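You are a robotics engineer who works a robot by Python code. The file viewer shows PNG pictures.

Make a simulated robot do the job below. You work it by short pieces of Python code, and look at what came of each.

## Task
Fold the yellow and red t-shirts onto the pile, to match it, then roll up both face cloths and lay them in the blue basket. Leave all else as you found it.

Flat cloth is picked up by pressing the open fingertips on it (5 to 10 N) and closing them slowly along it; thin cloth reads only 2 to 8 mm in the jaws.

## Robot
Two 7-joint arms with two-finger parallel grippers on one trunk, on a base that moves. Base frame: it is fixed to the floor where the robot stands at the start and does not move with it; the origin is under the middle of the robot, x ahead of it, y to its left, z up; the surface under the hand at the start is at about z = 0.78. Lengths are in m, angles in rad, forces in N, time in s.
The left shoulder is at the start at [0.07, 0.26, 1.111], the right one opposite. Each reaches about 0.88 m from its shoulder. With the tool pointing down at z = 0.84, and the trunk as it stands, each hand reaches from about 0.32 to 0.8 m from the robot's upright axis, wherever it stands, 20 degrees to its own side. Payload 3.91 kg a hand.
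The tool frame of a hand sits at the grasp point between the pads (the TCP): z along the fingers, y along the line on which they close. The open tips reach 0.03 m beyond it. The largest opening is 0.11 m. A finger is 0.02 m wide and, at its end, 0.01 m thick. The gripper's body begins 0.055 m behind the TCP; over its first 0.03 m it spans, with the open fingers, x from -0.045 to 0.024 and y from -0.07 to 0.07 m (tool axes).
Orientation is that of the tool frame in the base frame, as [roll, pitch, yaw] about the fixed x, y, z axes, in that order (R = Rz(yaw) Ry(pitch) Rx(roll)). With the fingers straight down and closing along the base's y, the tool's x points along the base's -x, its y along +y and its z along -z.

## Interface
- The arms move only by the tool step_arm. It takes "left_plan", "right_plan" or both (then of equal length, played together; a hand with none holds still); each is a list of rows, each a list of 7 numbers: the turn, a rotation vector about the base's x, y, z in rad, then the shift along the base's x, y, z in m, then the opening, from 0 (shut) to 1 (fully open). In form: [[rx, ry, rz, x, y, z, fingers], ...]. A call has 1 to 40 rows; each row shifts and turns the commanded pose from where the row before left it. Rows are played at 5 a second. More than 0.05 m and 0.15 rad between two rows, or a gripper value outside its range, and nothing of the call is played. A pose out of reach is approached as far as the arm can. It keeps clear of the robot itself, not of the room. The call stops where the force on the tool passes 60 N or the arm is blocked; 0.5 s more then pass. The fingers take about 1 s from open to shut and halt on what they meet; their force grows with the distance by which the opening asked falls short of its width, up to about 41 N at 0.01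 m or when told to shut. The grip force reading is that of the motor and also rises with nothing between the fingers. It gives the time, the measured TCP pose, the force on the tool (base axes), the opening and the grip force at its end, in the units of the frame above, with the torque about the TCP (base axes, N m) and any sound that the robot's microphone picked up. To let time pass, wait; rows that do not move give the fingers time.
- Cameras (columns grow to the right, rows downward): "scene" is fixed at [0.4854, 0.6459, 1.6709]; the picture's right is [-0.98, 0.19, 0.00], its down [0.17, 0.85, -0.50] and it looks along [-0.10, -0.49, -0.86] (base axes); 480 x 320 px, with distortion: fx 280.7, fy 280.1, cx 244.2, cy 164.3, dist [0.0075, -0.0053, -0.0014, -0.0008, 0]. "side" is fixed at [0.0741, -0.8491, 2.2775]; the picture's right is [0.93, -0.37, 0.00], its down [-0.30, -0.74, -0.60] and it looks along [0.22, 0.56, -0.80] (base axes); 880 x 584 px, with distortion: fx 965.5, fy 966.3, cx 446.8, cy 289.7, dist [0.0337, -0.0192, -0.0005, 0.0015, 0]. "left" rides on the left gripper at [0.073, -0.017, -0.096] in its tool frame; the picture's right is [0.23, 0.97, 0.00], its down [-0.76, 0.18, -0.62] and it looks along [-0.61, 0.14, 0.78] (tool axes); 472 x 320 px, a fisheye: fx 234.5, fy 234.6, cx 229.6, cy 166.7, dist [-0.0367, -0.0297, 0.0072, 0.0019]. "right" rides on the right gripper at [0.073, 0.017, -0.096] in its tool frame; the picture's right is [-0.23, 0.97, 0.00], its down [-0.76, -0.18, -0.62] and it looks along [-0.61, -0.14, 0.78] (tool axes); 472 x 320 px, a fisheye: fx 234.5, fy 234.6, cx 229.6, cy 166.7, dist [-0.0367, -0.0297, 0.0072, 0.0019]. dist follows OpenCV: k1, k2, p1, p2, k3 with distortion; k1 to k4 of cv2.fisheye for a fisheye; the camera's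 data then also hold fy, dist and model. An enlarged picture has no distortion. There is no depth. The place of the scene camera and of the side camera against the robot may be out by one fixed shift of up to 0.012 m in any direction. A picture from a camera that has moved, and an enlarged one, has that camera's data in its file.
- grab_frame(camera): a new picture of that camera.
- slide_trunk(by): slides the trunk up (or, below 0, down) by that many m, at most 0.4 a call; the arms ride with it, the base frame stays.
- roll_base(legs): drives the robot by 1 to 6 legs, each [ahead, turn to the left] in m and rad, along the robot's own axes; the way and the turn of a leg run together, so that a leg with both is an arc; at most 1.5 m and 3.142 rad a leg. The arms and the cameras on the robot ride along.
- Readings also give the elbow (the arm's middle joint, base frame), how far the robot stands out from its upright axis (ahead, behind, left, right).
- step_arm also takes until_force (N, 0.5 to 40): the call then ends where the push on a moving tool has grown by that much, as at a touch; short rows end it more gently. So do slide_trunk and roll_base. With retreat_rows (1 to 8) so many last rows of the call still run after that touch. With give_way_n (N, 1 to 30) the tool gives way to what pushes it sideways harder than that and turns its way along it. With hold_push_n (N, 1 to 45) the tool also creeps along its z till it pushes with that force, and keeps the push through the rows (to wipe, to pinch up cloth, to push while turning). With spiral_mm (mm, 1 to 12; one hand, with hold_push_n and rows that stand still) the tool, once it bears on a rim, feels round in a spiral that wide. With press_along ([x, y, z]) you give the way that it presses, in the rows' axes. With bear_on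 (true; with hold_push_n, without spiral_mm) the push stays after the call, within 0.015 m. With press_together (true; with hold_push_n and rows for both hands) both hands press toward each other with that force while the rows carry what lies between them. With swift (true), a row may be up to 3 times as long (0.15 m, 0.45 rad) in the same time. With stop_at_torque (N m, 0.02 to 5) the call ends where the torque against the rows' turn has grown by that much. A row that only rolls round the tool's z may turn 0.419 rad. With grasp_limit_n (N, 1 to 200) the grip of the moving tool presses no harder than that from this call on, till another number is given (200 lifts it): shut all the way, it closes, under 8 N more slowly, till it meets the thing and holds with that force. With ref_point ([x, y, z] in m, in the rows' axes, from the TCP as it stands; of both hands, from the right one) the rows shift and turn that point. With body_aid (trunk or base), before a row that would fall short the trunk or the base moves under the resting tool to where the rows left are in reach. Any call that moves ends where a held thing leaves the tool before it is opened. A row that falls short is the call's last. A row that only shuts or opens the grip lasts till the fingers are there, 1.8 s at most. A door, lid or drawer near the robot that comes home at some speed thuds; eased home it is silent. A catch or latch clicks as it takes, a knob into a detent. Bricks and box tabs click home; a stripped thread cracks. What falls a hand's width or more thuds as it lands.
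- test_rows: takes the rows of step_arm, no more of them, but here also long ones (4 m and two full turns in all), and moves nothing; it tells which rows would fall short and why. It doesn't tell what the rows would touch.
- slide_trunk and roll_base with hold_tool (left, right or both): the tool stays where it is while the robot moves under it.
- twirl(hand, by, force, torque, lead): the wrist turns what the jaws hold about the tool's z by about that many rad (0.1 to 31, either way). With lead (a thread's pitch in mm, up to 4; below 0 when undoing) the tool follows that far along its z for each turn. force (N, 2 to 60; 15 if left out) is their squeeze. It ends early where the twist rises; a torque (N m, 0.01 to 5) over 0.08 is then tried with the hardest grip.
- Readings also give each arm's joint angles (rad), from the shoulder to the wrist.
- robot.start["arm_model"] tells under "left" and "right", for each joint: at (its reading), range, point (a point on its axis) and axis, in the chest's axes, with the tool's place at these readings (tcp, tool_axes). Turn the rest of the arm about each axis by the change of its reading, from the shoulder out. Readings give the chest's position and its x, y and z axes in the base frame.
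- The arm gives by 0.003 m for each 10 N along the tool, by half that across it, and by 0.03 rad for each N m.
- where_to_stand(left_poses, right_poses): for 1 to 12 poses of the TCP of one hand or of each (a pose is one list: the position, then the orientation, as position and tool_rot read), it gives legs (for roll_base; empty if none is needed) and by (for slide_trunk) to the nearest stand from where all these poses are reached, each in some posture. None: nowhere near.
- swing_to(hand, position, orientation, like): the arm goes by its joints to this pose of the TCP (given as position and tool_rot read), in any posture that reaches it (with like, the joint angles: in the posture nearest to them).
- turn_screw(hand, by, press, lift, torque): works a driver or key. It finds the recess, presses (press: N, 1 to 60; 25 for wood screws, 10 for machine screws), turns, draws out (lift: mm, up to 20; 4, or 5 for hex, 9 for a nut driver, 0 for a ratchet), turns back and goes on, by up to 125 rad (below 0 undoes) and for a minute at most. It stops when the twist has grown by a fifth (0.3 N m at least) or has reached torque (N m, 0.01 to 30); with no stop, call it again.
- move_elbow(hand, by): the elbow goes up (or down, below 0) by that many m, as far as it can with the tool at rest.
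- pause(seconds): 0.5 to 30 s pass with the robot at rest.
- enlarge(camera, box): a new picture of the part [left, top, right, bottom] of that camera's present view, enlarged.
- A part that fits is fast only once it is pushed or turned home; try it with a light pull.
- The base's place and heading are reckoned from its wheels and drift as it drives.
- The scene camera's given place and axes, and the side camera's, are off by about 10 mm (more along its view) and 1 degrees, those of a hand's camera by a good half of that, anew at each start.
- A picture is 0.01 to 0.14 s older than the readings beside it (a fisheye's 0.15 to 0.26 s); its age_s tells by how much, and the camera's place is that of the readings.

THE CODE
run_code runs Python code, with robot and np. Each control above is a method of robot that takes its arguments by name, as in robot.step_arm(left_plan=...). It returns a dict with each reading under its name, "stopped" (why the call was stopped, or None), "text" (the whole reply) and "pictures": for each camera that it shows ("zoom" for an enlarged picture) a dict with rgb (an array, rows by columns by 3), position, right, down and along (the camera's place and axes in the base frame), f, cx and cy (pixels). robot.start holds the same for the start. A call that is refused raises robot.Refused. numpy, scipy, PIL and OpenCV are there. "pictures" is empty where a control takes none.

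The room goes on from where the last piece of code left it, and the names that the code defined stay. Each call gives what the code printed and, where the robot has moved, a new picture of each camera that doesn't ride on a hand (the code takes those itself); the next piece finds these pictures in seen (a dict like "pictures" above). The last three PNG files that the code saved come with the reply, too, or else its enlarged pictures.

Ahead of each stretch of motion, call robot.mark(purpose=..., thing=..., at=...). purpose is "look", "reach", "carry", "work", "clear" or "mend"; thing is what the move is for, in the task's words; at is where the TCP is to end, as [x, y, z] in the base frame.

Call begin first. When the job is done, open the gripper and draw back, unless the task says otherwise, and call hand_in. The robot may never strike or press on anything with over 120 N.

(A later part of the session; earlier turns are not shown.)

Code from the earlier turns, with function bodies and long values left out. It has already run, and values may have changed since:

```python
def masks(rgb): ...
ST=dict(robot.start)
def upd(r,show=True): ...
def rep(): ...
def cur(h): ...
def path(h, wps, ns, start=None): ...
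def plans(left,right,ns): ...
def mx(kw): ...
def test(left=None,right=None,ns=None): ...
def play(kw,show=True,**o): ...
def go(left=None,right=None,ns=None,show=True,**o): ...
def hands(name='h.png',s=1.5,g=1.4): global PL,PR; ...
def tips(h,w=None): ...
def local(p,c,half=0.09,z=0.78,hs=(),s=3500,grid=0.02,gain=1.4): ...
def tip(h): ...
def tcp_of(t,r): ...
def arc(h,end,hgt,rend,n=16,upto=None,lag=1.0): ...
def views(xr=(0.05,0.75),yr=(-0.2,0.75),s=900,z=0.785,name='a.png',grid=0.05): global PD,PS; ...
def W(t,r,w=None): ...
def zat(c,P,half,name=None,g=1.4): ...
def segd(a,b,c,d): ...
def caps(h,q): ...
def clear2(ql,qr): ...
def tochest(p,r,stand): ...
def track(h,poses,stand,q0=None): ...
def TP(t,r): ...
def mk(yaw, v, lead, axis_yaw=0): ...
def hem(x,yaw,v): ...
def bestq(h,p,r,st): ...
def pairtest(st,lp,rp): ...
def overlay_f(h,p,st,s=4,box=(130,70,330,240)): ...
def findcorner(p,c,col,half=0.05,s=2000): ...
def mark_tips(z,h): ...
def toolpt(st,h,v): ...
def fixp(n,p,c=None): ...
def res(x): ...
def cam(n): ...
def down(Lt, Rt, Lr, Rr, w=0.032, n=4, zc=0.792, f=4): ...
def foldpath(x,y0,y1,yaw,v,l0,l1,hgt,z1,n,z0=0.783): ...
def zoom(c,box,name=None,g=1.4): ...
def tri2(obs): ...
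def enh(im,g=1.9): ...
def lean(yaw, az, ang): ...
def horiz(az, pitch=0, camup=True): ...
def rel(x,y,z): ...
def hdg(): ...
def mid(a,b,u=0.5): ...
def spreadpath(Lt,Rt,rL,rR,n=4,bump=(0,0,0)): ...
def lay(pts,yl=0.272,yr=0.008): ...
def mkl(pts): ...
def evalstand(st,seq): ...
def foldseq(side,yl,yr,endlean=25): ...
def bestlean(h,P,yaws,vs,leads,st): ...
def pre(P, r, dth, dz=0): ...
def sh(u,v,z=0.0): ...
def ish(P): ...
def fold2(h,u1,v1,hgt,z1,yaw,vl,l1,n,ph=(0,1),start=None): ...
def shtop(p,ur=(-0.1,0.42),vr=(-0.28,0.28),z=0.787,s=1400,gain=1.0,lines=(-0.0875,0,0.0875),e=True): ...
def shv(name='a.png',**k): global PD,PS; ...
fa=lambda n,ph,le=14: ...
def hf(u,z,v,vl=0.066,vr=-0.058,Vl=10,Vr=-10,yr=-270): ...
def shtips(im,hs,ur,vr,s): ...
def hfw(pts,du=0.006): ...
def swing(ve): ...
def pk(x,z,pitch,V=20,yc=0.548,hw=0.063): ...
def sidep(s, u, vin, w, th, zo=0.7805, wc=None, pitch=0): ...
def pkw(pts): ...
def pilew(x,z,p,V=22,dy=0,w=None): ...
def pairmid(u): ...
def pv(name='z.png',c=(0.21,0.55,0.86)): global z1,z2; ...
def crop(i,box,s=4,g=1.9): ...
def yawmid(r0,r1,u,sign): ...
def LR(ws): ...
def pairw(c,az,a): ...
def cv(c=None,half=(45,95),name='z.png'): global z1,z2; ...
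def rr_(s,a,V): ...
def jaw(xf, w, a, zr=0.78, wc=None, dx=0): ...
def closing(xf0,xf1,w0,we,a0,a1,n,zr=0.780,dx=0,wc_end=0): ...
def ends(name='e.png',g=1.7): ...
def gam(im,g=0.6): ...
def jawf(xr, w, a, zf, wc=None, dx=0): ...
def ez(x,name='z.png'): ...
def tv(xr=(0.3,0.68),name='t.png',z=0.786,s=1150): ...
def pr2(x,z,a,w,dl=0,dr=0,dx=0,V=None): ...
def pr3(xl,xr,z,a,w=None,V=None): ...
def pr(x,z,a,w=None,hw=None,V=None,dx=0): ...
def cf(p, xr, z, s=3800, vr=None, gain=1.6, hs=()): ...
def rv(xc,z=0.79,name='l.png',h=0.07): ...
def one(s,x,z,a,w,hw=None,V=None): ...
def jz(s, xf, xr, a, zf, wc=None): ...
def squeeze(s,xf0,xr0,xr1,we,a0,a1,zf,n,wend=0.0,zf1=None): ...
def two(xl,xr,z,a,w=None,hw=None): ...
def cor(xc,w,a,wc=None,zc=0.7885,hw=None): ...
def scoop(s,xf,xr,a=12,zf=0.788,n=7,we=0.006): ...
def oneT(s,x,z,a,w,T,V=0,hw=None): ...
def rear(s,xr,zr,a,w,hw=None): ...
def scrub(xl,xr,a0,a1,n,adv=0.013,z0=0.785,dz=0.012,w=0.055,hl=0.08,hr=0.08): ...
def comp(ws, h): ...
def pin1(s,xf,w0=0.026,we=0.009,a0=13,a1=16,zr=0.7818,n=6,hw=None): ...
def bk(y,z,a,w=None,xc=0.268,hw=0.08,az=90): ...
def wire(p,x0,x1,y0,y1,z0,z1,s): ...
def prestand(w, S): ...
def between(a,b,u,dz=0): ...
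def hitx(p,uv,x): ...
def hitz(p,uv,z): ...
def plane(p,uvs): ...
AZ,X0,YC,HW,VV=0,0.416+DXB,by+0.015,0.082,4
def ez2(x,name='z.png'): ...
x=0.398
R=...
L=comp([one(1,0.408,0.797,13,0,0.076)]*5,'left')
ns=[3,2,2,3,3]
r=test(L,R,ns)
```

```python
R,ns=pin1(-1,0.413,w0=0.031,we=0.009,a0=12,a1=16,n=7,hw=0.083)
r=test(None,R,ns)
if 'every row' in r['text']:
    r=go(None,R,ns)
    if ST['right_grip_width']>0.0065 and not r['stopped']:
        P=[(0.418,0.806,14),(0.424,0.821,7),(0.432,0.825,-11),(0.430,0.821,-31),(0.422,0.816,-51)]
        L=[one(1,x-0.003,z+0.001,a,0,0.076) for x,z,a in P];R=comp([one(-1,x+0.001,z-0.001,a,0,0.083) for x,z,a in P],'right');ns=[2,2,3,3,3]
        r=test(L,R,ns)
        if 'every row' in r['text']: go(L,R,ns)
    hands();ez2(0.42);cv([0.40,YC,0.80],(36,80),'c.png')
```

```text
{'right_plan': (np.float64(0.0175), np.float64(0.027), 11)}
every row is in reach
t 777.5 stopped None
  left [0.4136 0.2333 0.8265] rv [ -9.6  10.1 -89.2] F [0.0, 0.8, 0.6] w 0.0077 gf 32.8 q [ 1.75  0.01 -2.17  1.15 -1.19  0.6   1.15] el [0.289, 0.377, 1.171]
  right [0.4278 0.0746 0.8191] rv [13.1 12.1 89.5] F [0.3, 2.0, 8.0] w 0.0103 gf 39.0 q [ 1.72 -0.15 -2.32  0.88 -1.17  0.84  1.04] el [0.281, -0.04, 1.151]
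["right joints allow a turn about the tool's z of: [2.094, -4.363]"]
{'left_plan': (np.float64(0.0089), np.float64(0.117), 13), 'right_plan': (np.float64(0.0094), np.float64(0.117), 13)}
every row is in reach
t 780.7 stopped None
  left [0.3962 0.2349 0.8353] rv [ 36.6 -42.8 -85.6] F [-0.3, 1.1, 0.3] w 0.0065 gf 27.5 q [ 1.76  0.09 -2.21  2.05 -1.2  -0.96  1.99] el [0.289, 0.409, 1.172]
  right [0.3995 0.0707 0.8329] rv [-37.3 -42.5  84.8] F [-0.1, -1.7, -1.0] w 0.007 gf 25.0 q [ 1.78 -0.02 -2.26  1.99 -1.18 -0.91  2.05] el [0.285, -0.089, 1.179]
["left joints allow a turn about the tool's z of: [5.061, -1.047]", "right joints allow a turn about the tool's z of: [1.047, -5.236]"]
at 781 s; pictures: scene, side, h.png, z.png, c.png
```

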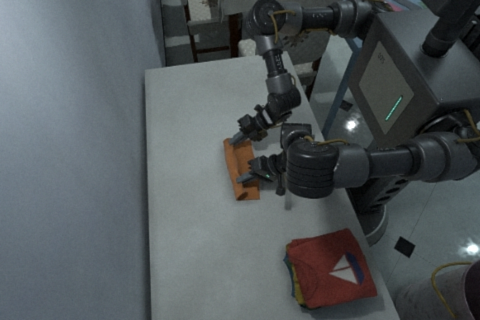

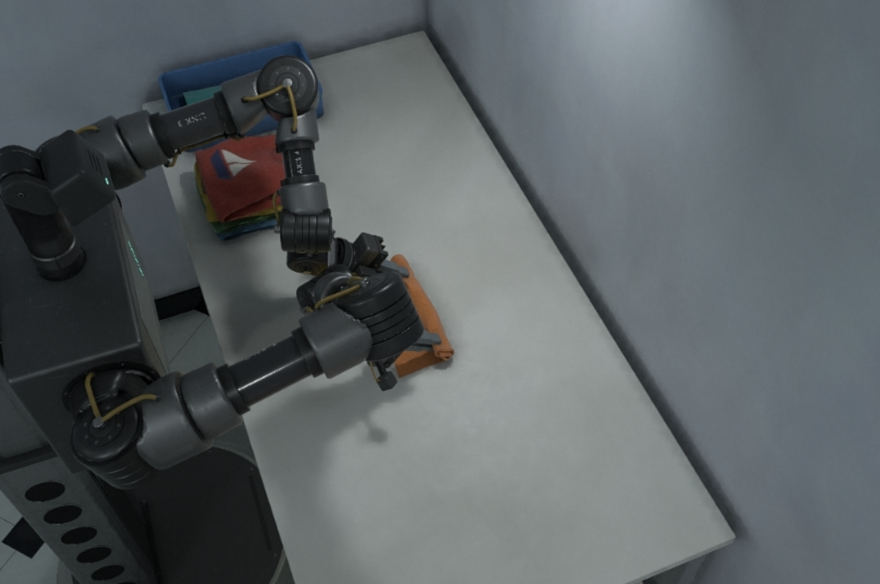

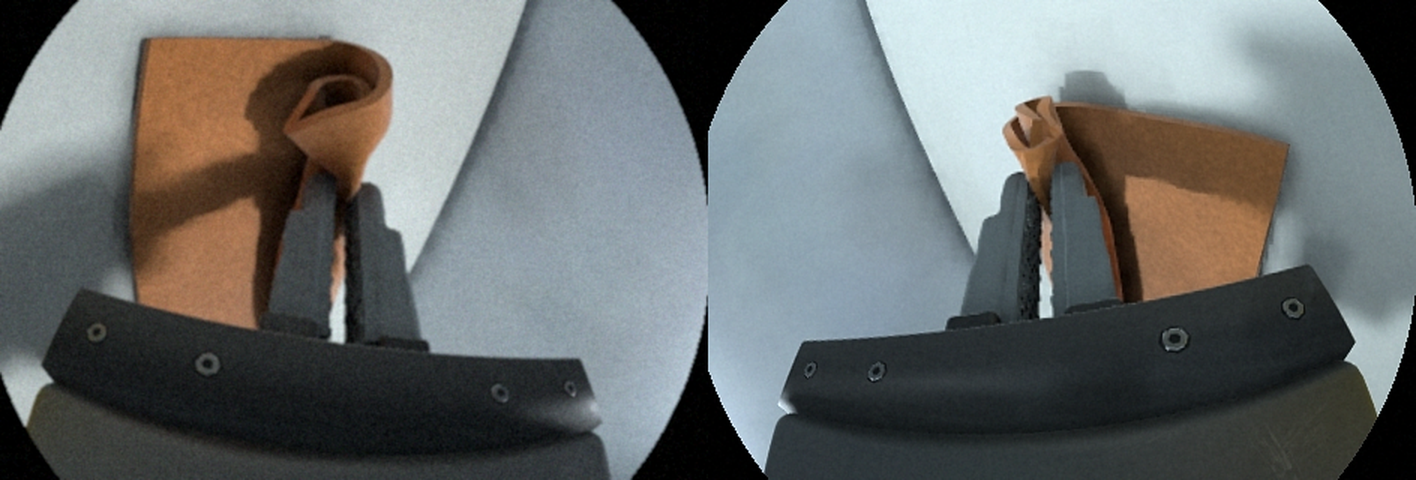

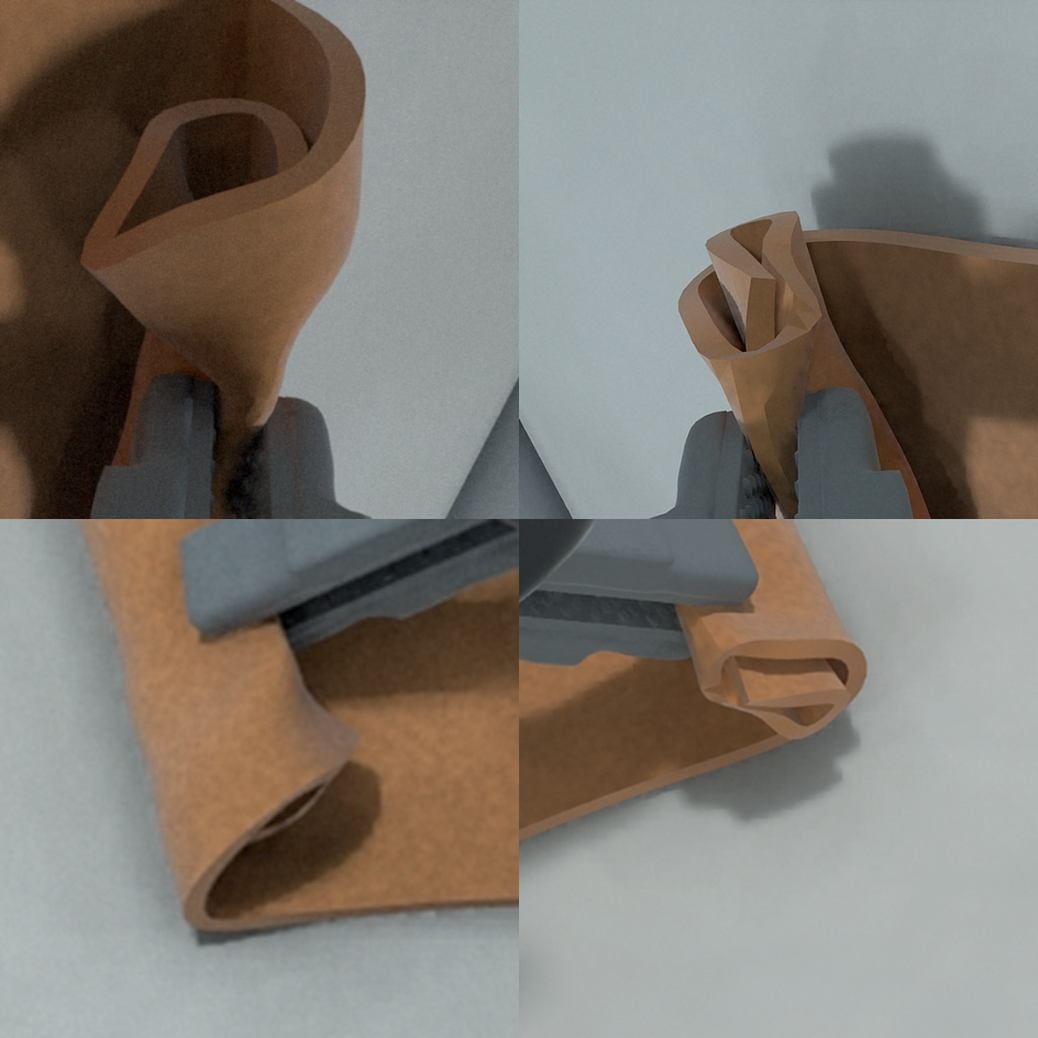

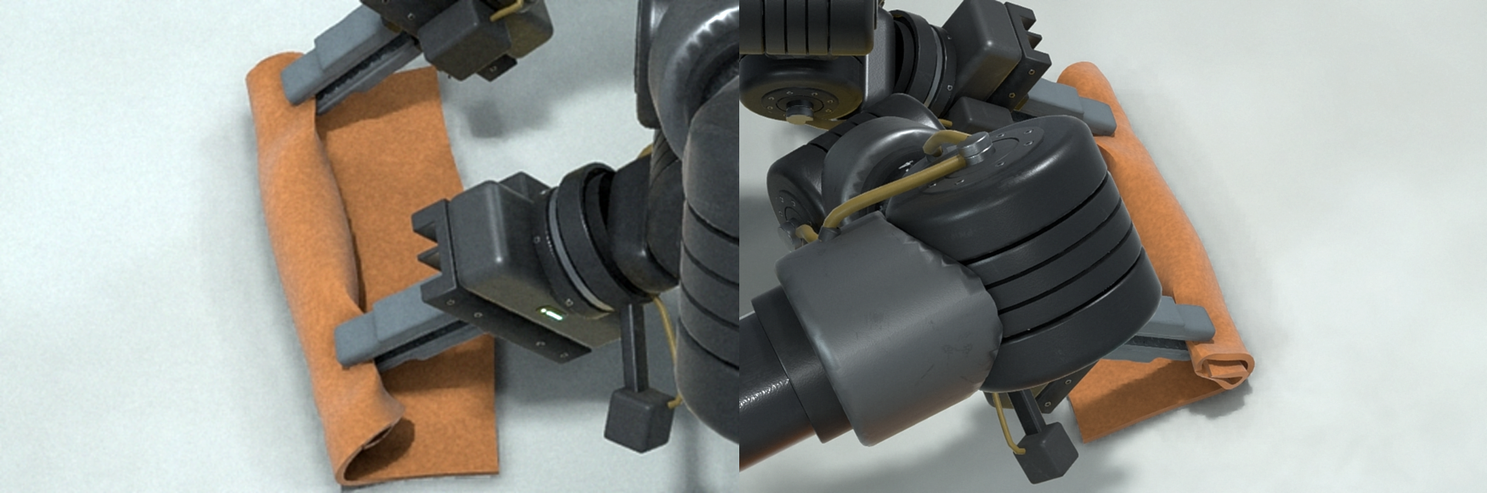

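```python
L=[one(1,x,z,-51,0,0.076) for x,z in[(0.416,0.810),(0.407,0.805),(0.397,0.802)]]
R=[one(-1,x,z,-51,0,0.083) for x,z in[(0.420,0.809),(0.411,0.804),(0.400,0.8015)]];ns=[2,2,2]
r=test(L,R,ns)
if 'every row' in r['text']:
    go(L,R,ns);hands();ez2(0.41);cv([0.40,YC,0.80],(36,80),'c.png')
```

```text
{'left_plan': (np.float64(0.0055), np.float64(0.004), 6), 'right_plan': (np.float64(0.0058), np.float64(0.005), 6)}
every row is in reach
t 782.4 stopped None
  left [0.3734 0.2348 0.821 ] rv [ 37.5 -43.  -85.2] F [0.2, 0.6, 0.8] w 0.0065 gf 27.4 q [ 1.74 -0.02 -2.29  2.1  -1.33 -1.    2.24] el [0.289, 0.371, 1.163]
  right [0.3766 0.072  0.8207] rv [-37.  -43.1  84.8] F [0.5, -1.0, -0.5] w 0.007 gf 25.9 q [ 1.75 -0.07 -2.28  2.04 -1.3  -0.95  2.22] el [0.285, -0.069, 1.166]
["left joints allow a turn about the tool's z of: [5.236, -0.698]", "right joints allow a turn about the tool's z of: [0.873, -5.236]"]
at 782 s; pictures: scene, side, h.png, z.png, c.png
```

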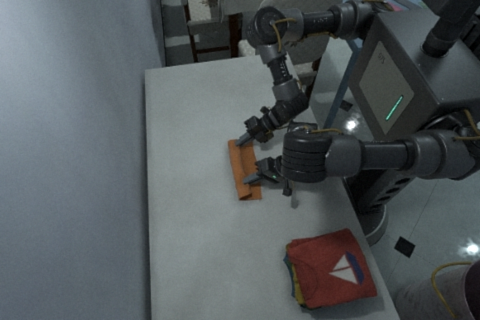

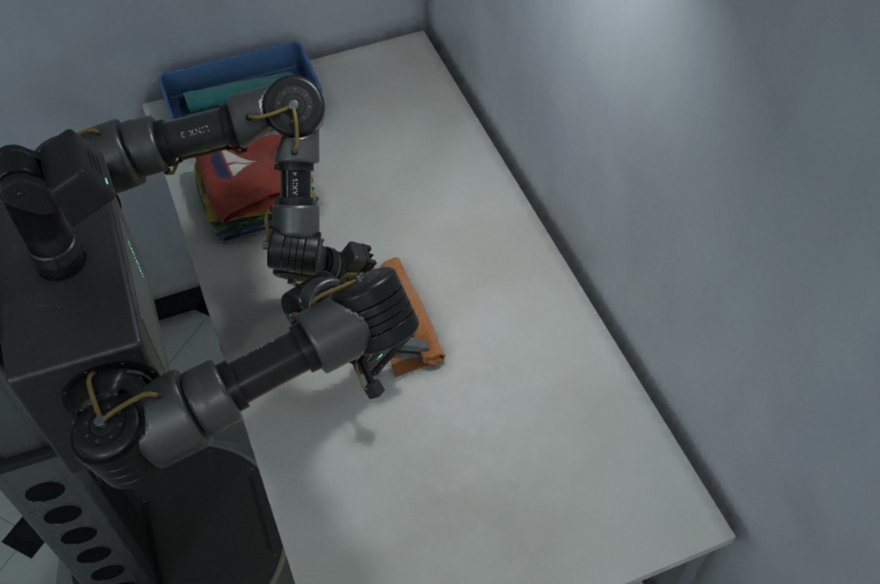

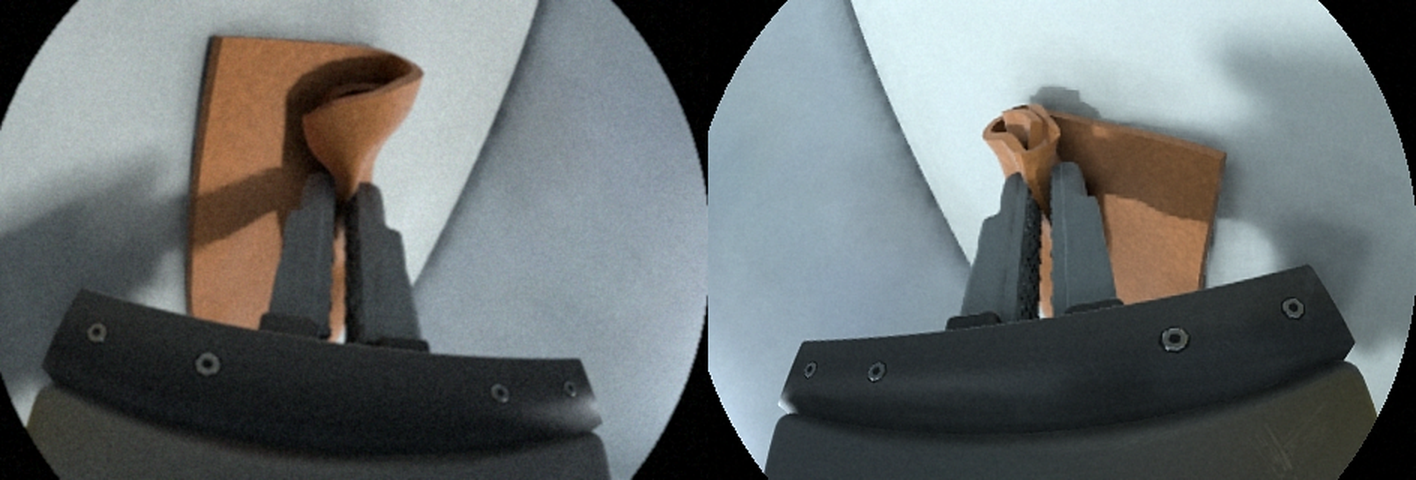

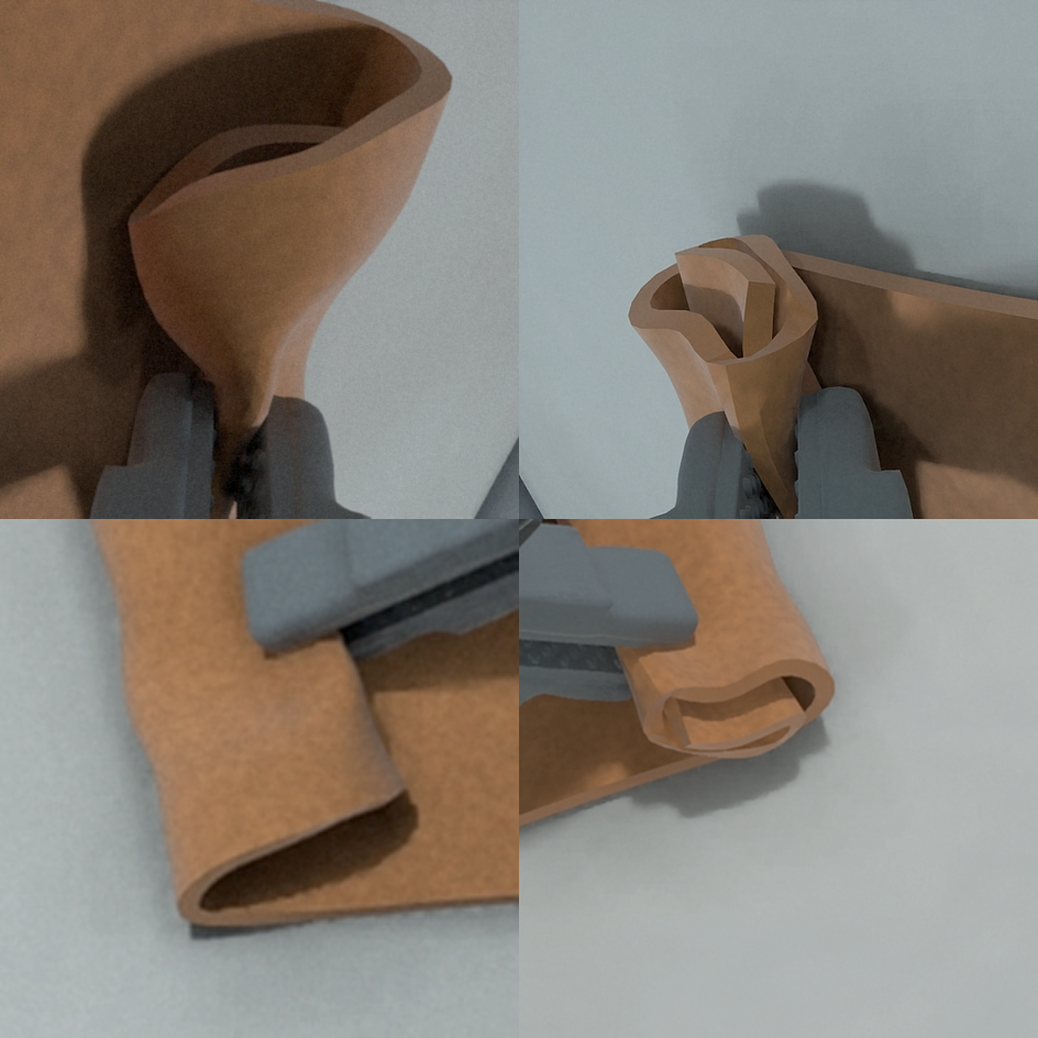

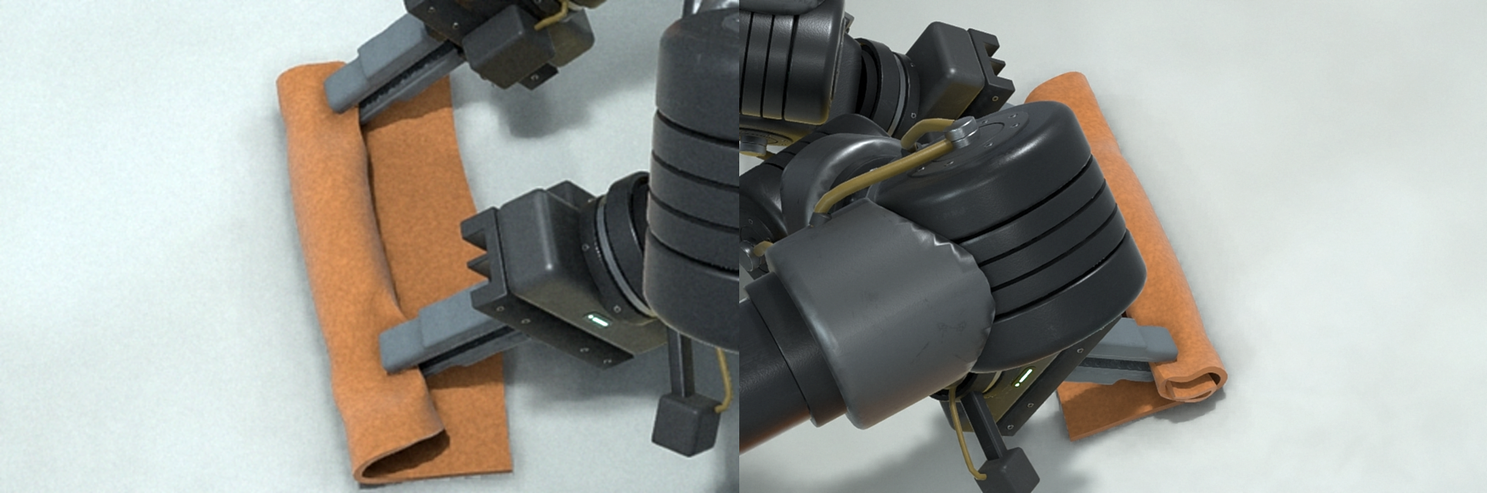

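```python
x=0.397
L=[one(1,x+0.005,0.8095,-50,0.022,0.077),one(1,x-0.014,0.811,-43,0.024,0.078),one(1,x-0.016,0.83,-32,0.026,0.079),one(1,x+0.002,0.839,-10,0.028,0.080),one(1,x+0.02,0.829,9,0.03,0.081)]
ns=[3,2,2,3,3]
r=test(L,None,ns)
if 'every row' in r['text']:
    go(L,None,ns);hands();rv(0.39,0.795,h=0.07);ez2(0.405)
```

```text
{'left_plan': (np.float64(0.0122), np.float64(0.128), 13)}
every row is in reach
t 785.5 stopped None
  left [0.4216 0.2376 0.8584] rv [ -7.1   7.1 -89.9] F [-0.1, 0.8, 0.0] w 0.0286 gf 0.1 q [ 1.81  0.05 -2.12  1.22 -1.21  0.55  1.16] el [0.285, 0.393, 1.194]
  right [0.3767 0.072  0.8211] rv [-37.  -43.1  84.8] F [-0.2, -1.9, -0.6] w 0.007 gf 25.8 q [ 1.75 -0.07 -2.28  2.04 -1.3  -0.95  2.22] el [0.285, -0.069, 1.166]
["left joints allow a turn about the tool's z of: [4.363, -1.92]"]
at 786 s; pictures: scene, side, h.png, l.png, z.png
```

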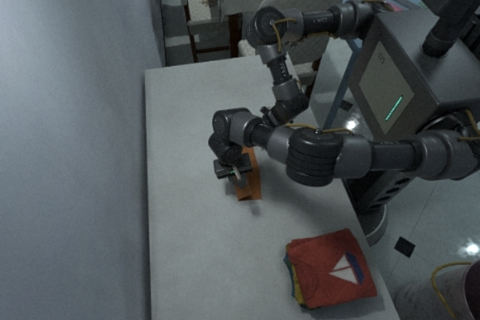

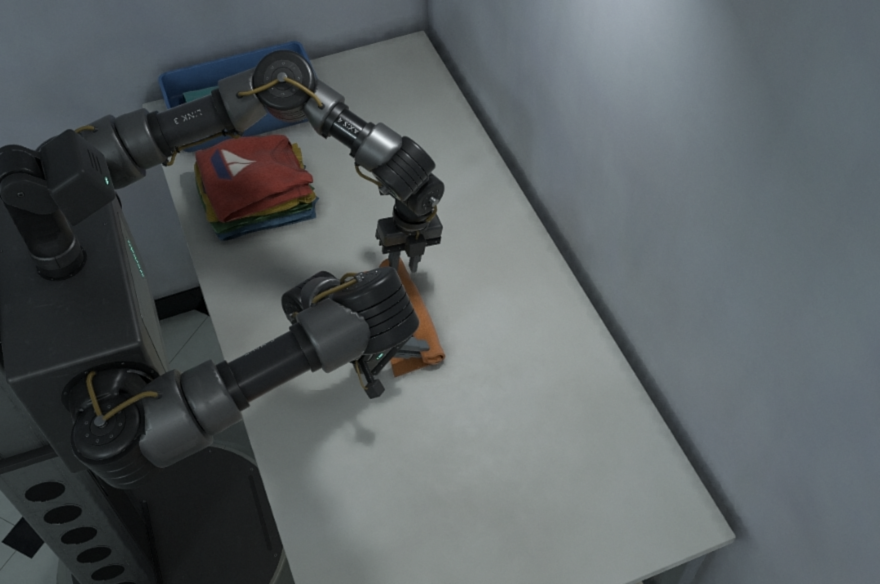

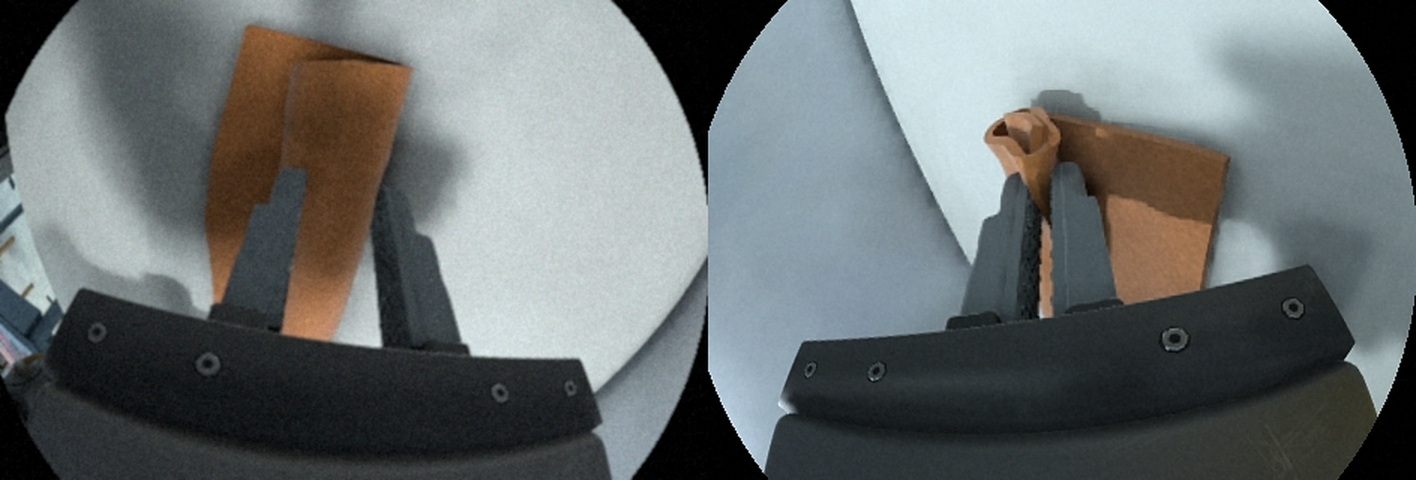

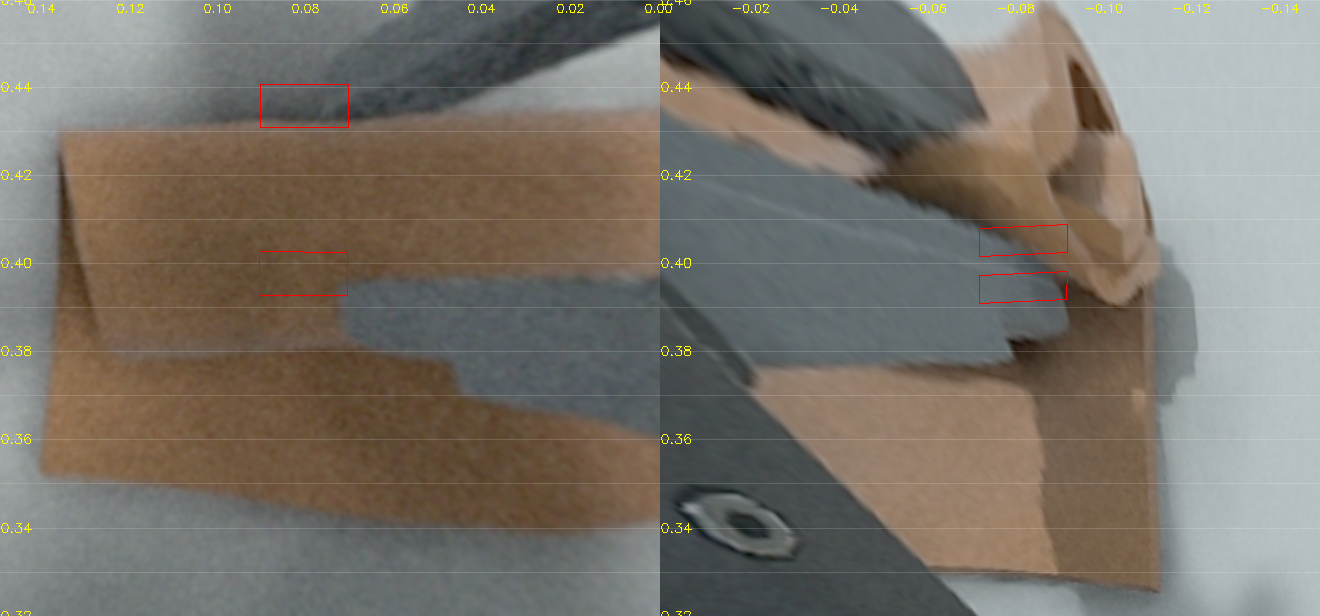

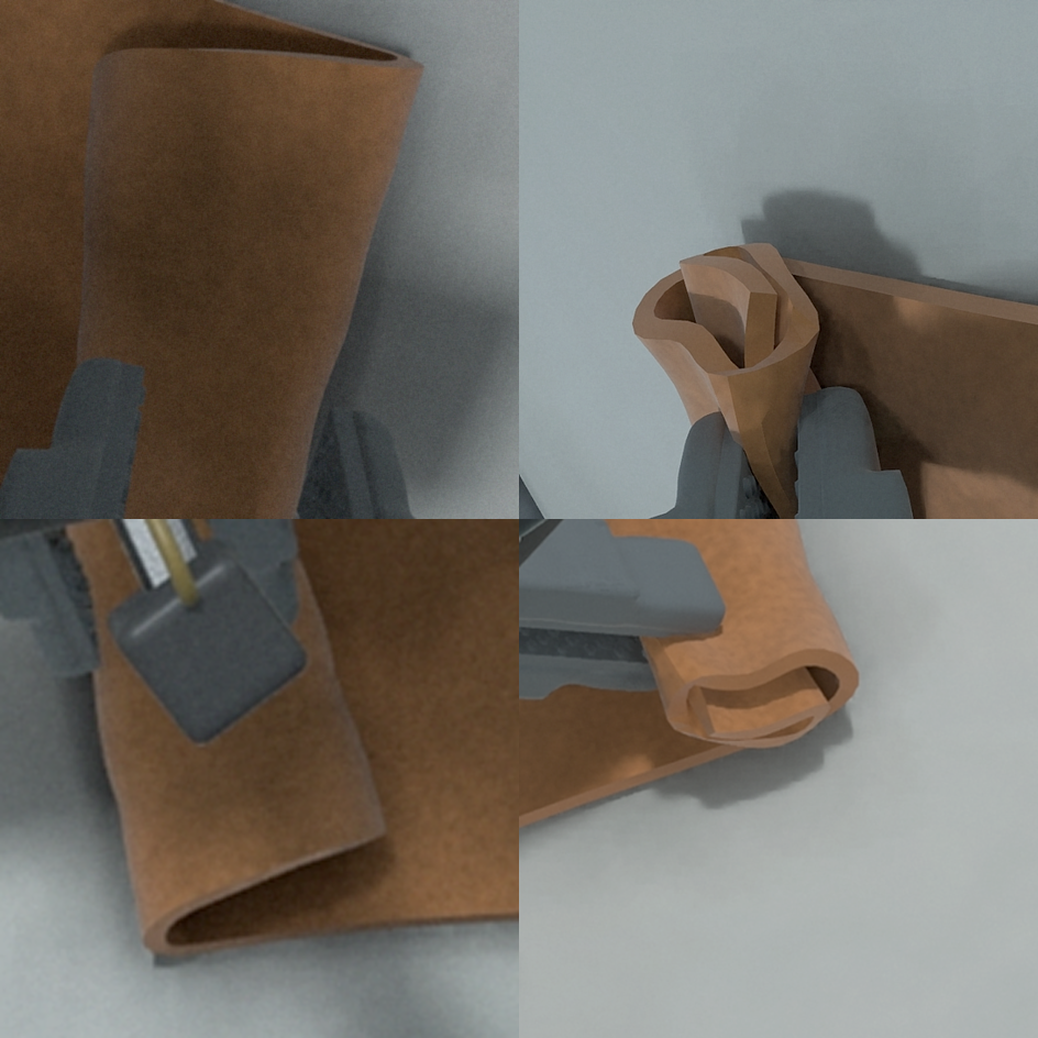

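```python
L,ns=pin1(1,0.405,w0=0.033,we=0.010,a0=12,a1=17,zr=0.7816,n=7,hw=0.081)
r=test(L,None,ns)
if 'every row' in r['text']:
    r=go(L,None,ns)
    if ST['left_grip_width']>0.0065 and not r['stopped']:
        x=0.400
        R=[one(-1,x+0.005,0.809,-50,0.022,0.083),one(-1,x-0.014,0.811,-43,0.024,0.083),one(-1,x-0.016,0.832,-32,0.026,0.082),one(-1,x+0.003,0.842,-10,0.028,0.08),one(-1,x+0.021,0.832,9,0.032,0.078)]
        L=comp([one(1,0.411,0.797,13,0,0.081)]*5,'left');ns=[3,2,2,3,3]
        r=test(L,R,ns)
        if 'every row' in r['text']: go(L,R,ns)
    hands();rv(0.39,0.795,h=0.07);ez2(0.41)
```

```text
{'left_plan': (np.float64(0.015), np.float64(0.029), 11)}
every row is in reach
t 788.3 stopped None
  left [0.421  0.2363 0.8216] rv [-13.4  13.1 -88.9] F [0.6, -2.1, 12.4] w 0.0088 gf 41.2 q [ 1.72 -0.05 -2.24  0.97 -1.24  0.75  1.01] el [0.288, 0.355, 1.155]
  right [0.3759 0.0716 0.8214] rv [-37.1 -43.2  84.8] F [0.2, -1.3, -1.2] w 0.007 gf 25.5 q [ 1.75 -0.07 -2.28  2.04 -1.29 -0.95  2.22] el [0.285, -0.069, 1.166]
["left joints allow a turn about the tool's z of: [4.363, -2.094]"]
{'left_plan': (np.float64(0.0047), np.float64(0.023), 13), 'right_plan': (np.float64(0.0132), np.float64(0.128), 13)}
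every row is in reach
t 791.3 stopped None
  left [0.4173 0.2388 0.8265] rv [-10.1  10.6 -89.8] F [-0.1, 0.7, 3.3] w 0.0085 gf 40.9 q [ 1.75  0.01 -2.18  1.12 -1.19  0.63  1.11] el [0.289, 0.377, 1.17]
  right [0.426  0.0787 0.8615] rv [ 7.   7.3 90.2] F [0.1, 0.1, 0.6] w 0.0315 gf 0.0 q [ 1.81 -0.06 -2.15  1.1  -1.2   0.62  1.15] el [0.281, -0.071, 1.192]
["left joints allow a turn about the tool's z of: [4.363, -1.92]", "right joints allow a turn about the tool's z of: [1.92, -4.538]"]
at 791 s; pictures: scene, side, h.png, l.png, z.png
```

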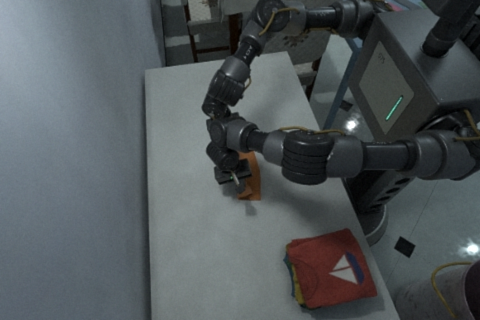

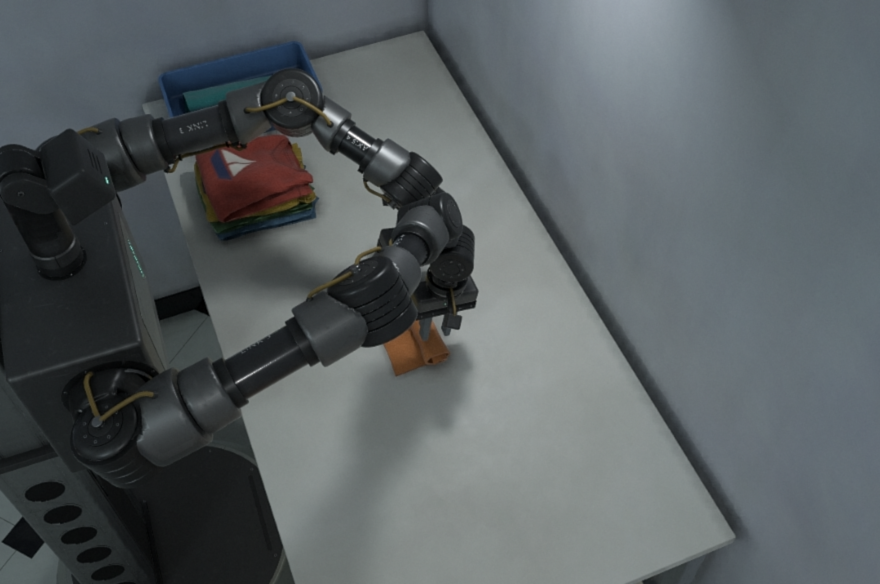

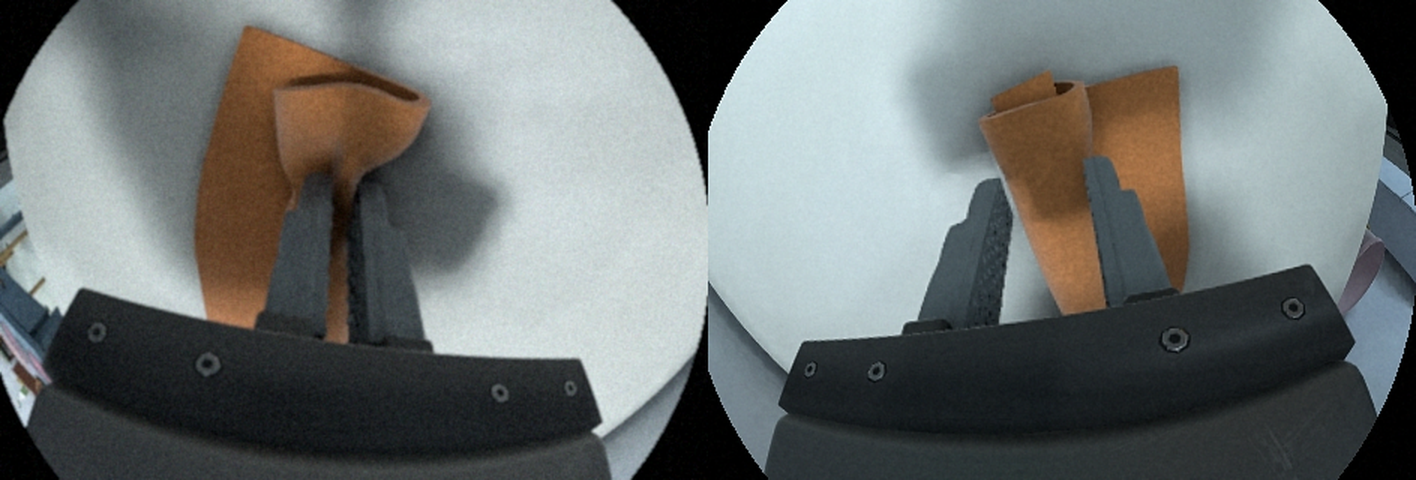

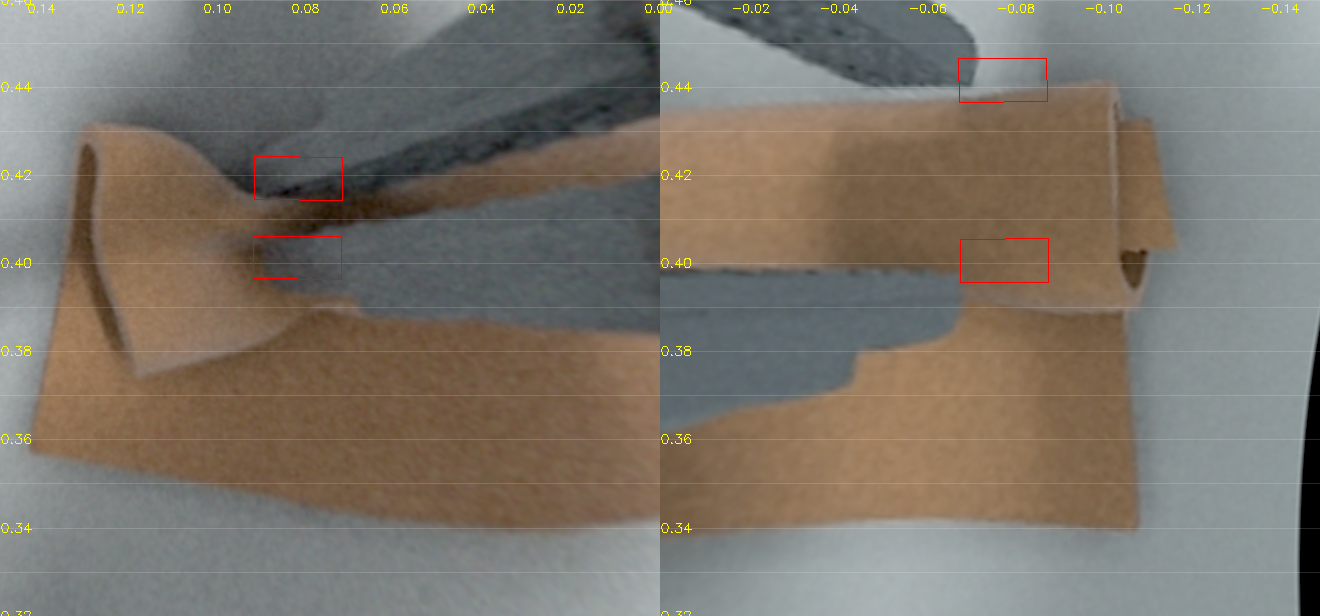

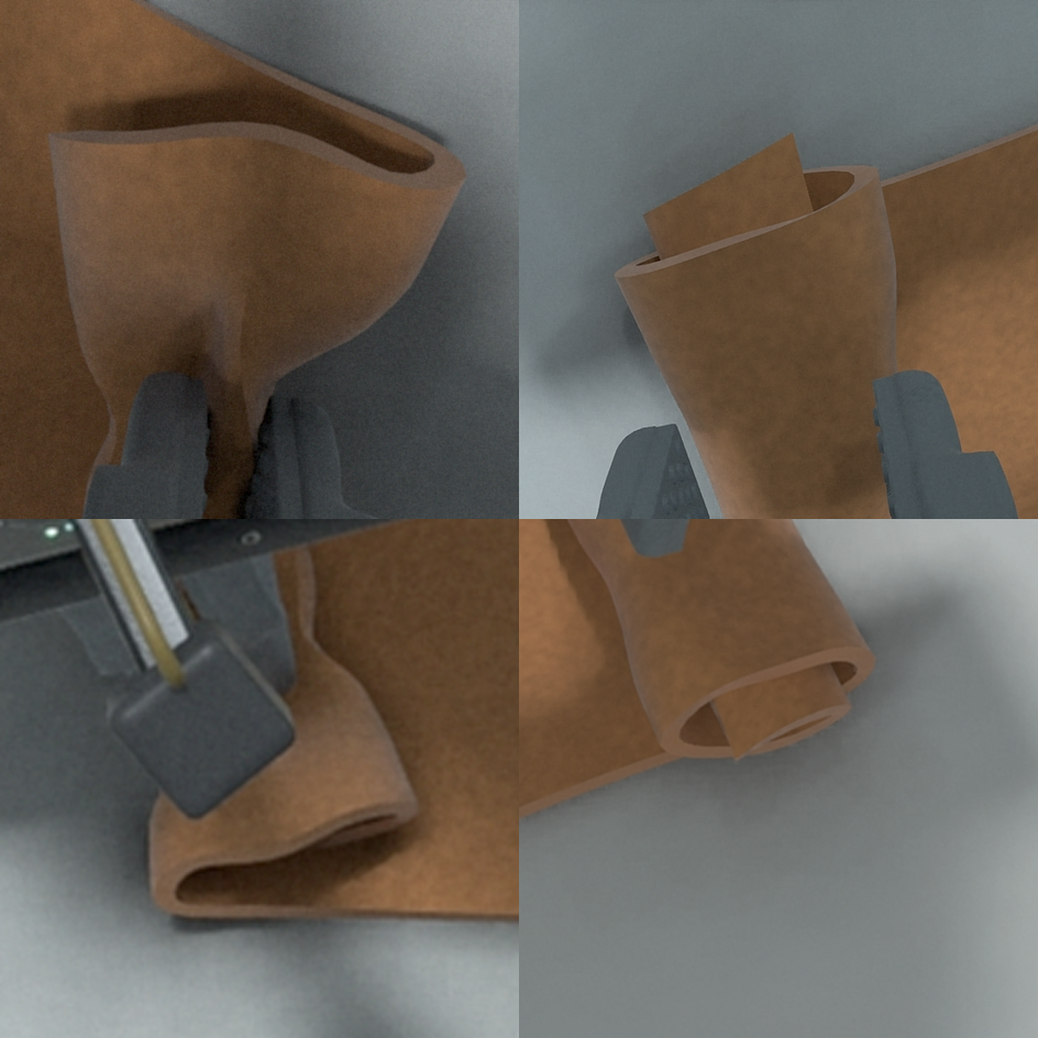

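```python
R,ns=pin1(-1,0.412,w0=0.033,we=0.010,a0=12,a1=17,zr=0.7818,n=7,hw=0.076)
r=test(None,R,ns)
if 'every row' in r['text']:
    r=go(None,R,ns)
    if ST['right_grip_width']>0.0065 and not r['stopped']:
        P=[(0.419,0.806,14),(0.424,0.821,7),(0.431,0.825,-11),(0.429,0.822,-31),(0.421,0.817,-51)]
        L=comp([one(1,x-0.002,z,a,0,0.081) for x,z,a in P],'left');R=comp([one(-1,x+0.001,z-0.001,a,0,0.076) for x,z,a in P],'right');ns=[2,2,3,3,3]
        r=test(L,R,ns)
        if 'every row' in r['text']: go(L,R,ns)
    hands();ez2(0.42);cv([0.40,YC,0.80],(36,80),'c.png')
```

```text
{'right_plan': (np.float64(0.0175), np.float64(0.029), 11)}
every row is in reach
t 794.1 stopped None
  left [0.417  0.2387 0.8265] rv [-10.   10.5 -89.8] F [0.0, 0.4, 3.5] w 0.0085 gf 40.6 q [ 1.75  0.01 -2.18  1.13 -1.19  0.62  1.11] el [0.289, 0.377, 1.17]
  right [0.4276 0.0812 0.819 ] rv [13.3 12.9 89. ] F [0.9, 1.8, 7.8] w 0.0085 gf 41.7 q [ 1.7  -0.19 -2.34  0.81 -1.21  0.87  1.  ] el [0.279, -0.026, 1.144]
["right joints allow a turn about the tool's z of: [2.269, -4.363]"]
{'left_plan': (np.float64(0.0088), np.float64(0.117), 13), 'right_plan': (np.float64(0.0094), np.float64(0.117), 13)}
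every row is in reach
t 797.2 stopped None
  left [0.3957 0.24   0.8352] rv [ 36.9 -42.7 -85. ] F [0.0, 0.5, 0.2] w 0.0074 gf 38.1 q [ 1.76  0.09 -2.23  2.06 -1.21 -0.97  2.  ] el [0.289, 0.41, 1.173]
  right [0.3977 0.0781 0.8344] rv [-37.  -42.7  85.2] F [0.1, -1.1, -1.4] w 0.0076 gf 38.5 q [ 1.76 -0.02 -2.22  1.98 -1.22 -0.91  2.04] el [0.286, -0.089, 1.173]
["left joints allow a turn about the tool's z of: [5.061, -1.047]", "right joints allow a turn about the tool's z of: [1.047, -5.061]"]
at 798 s; pictures: scene, side, h.png, z.png, c.png
```

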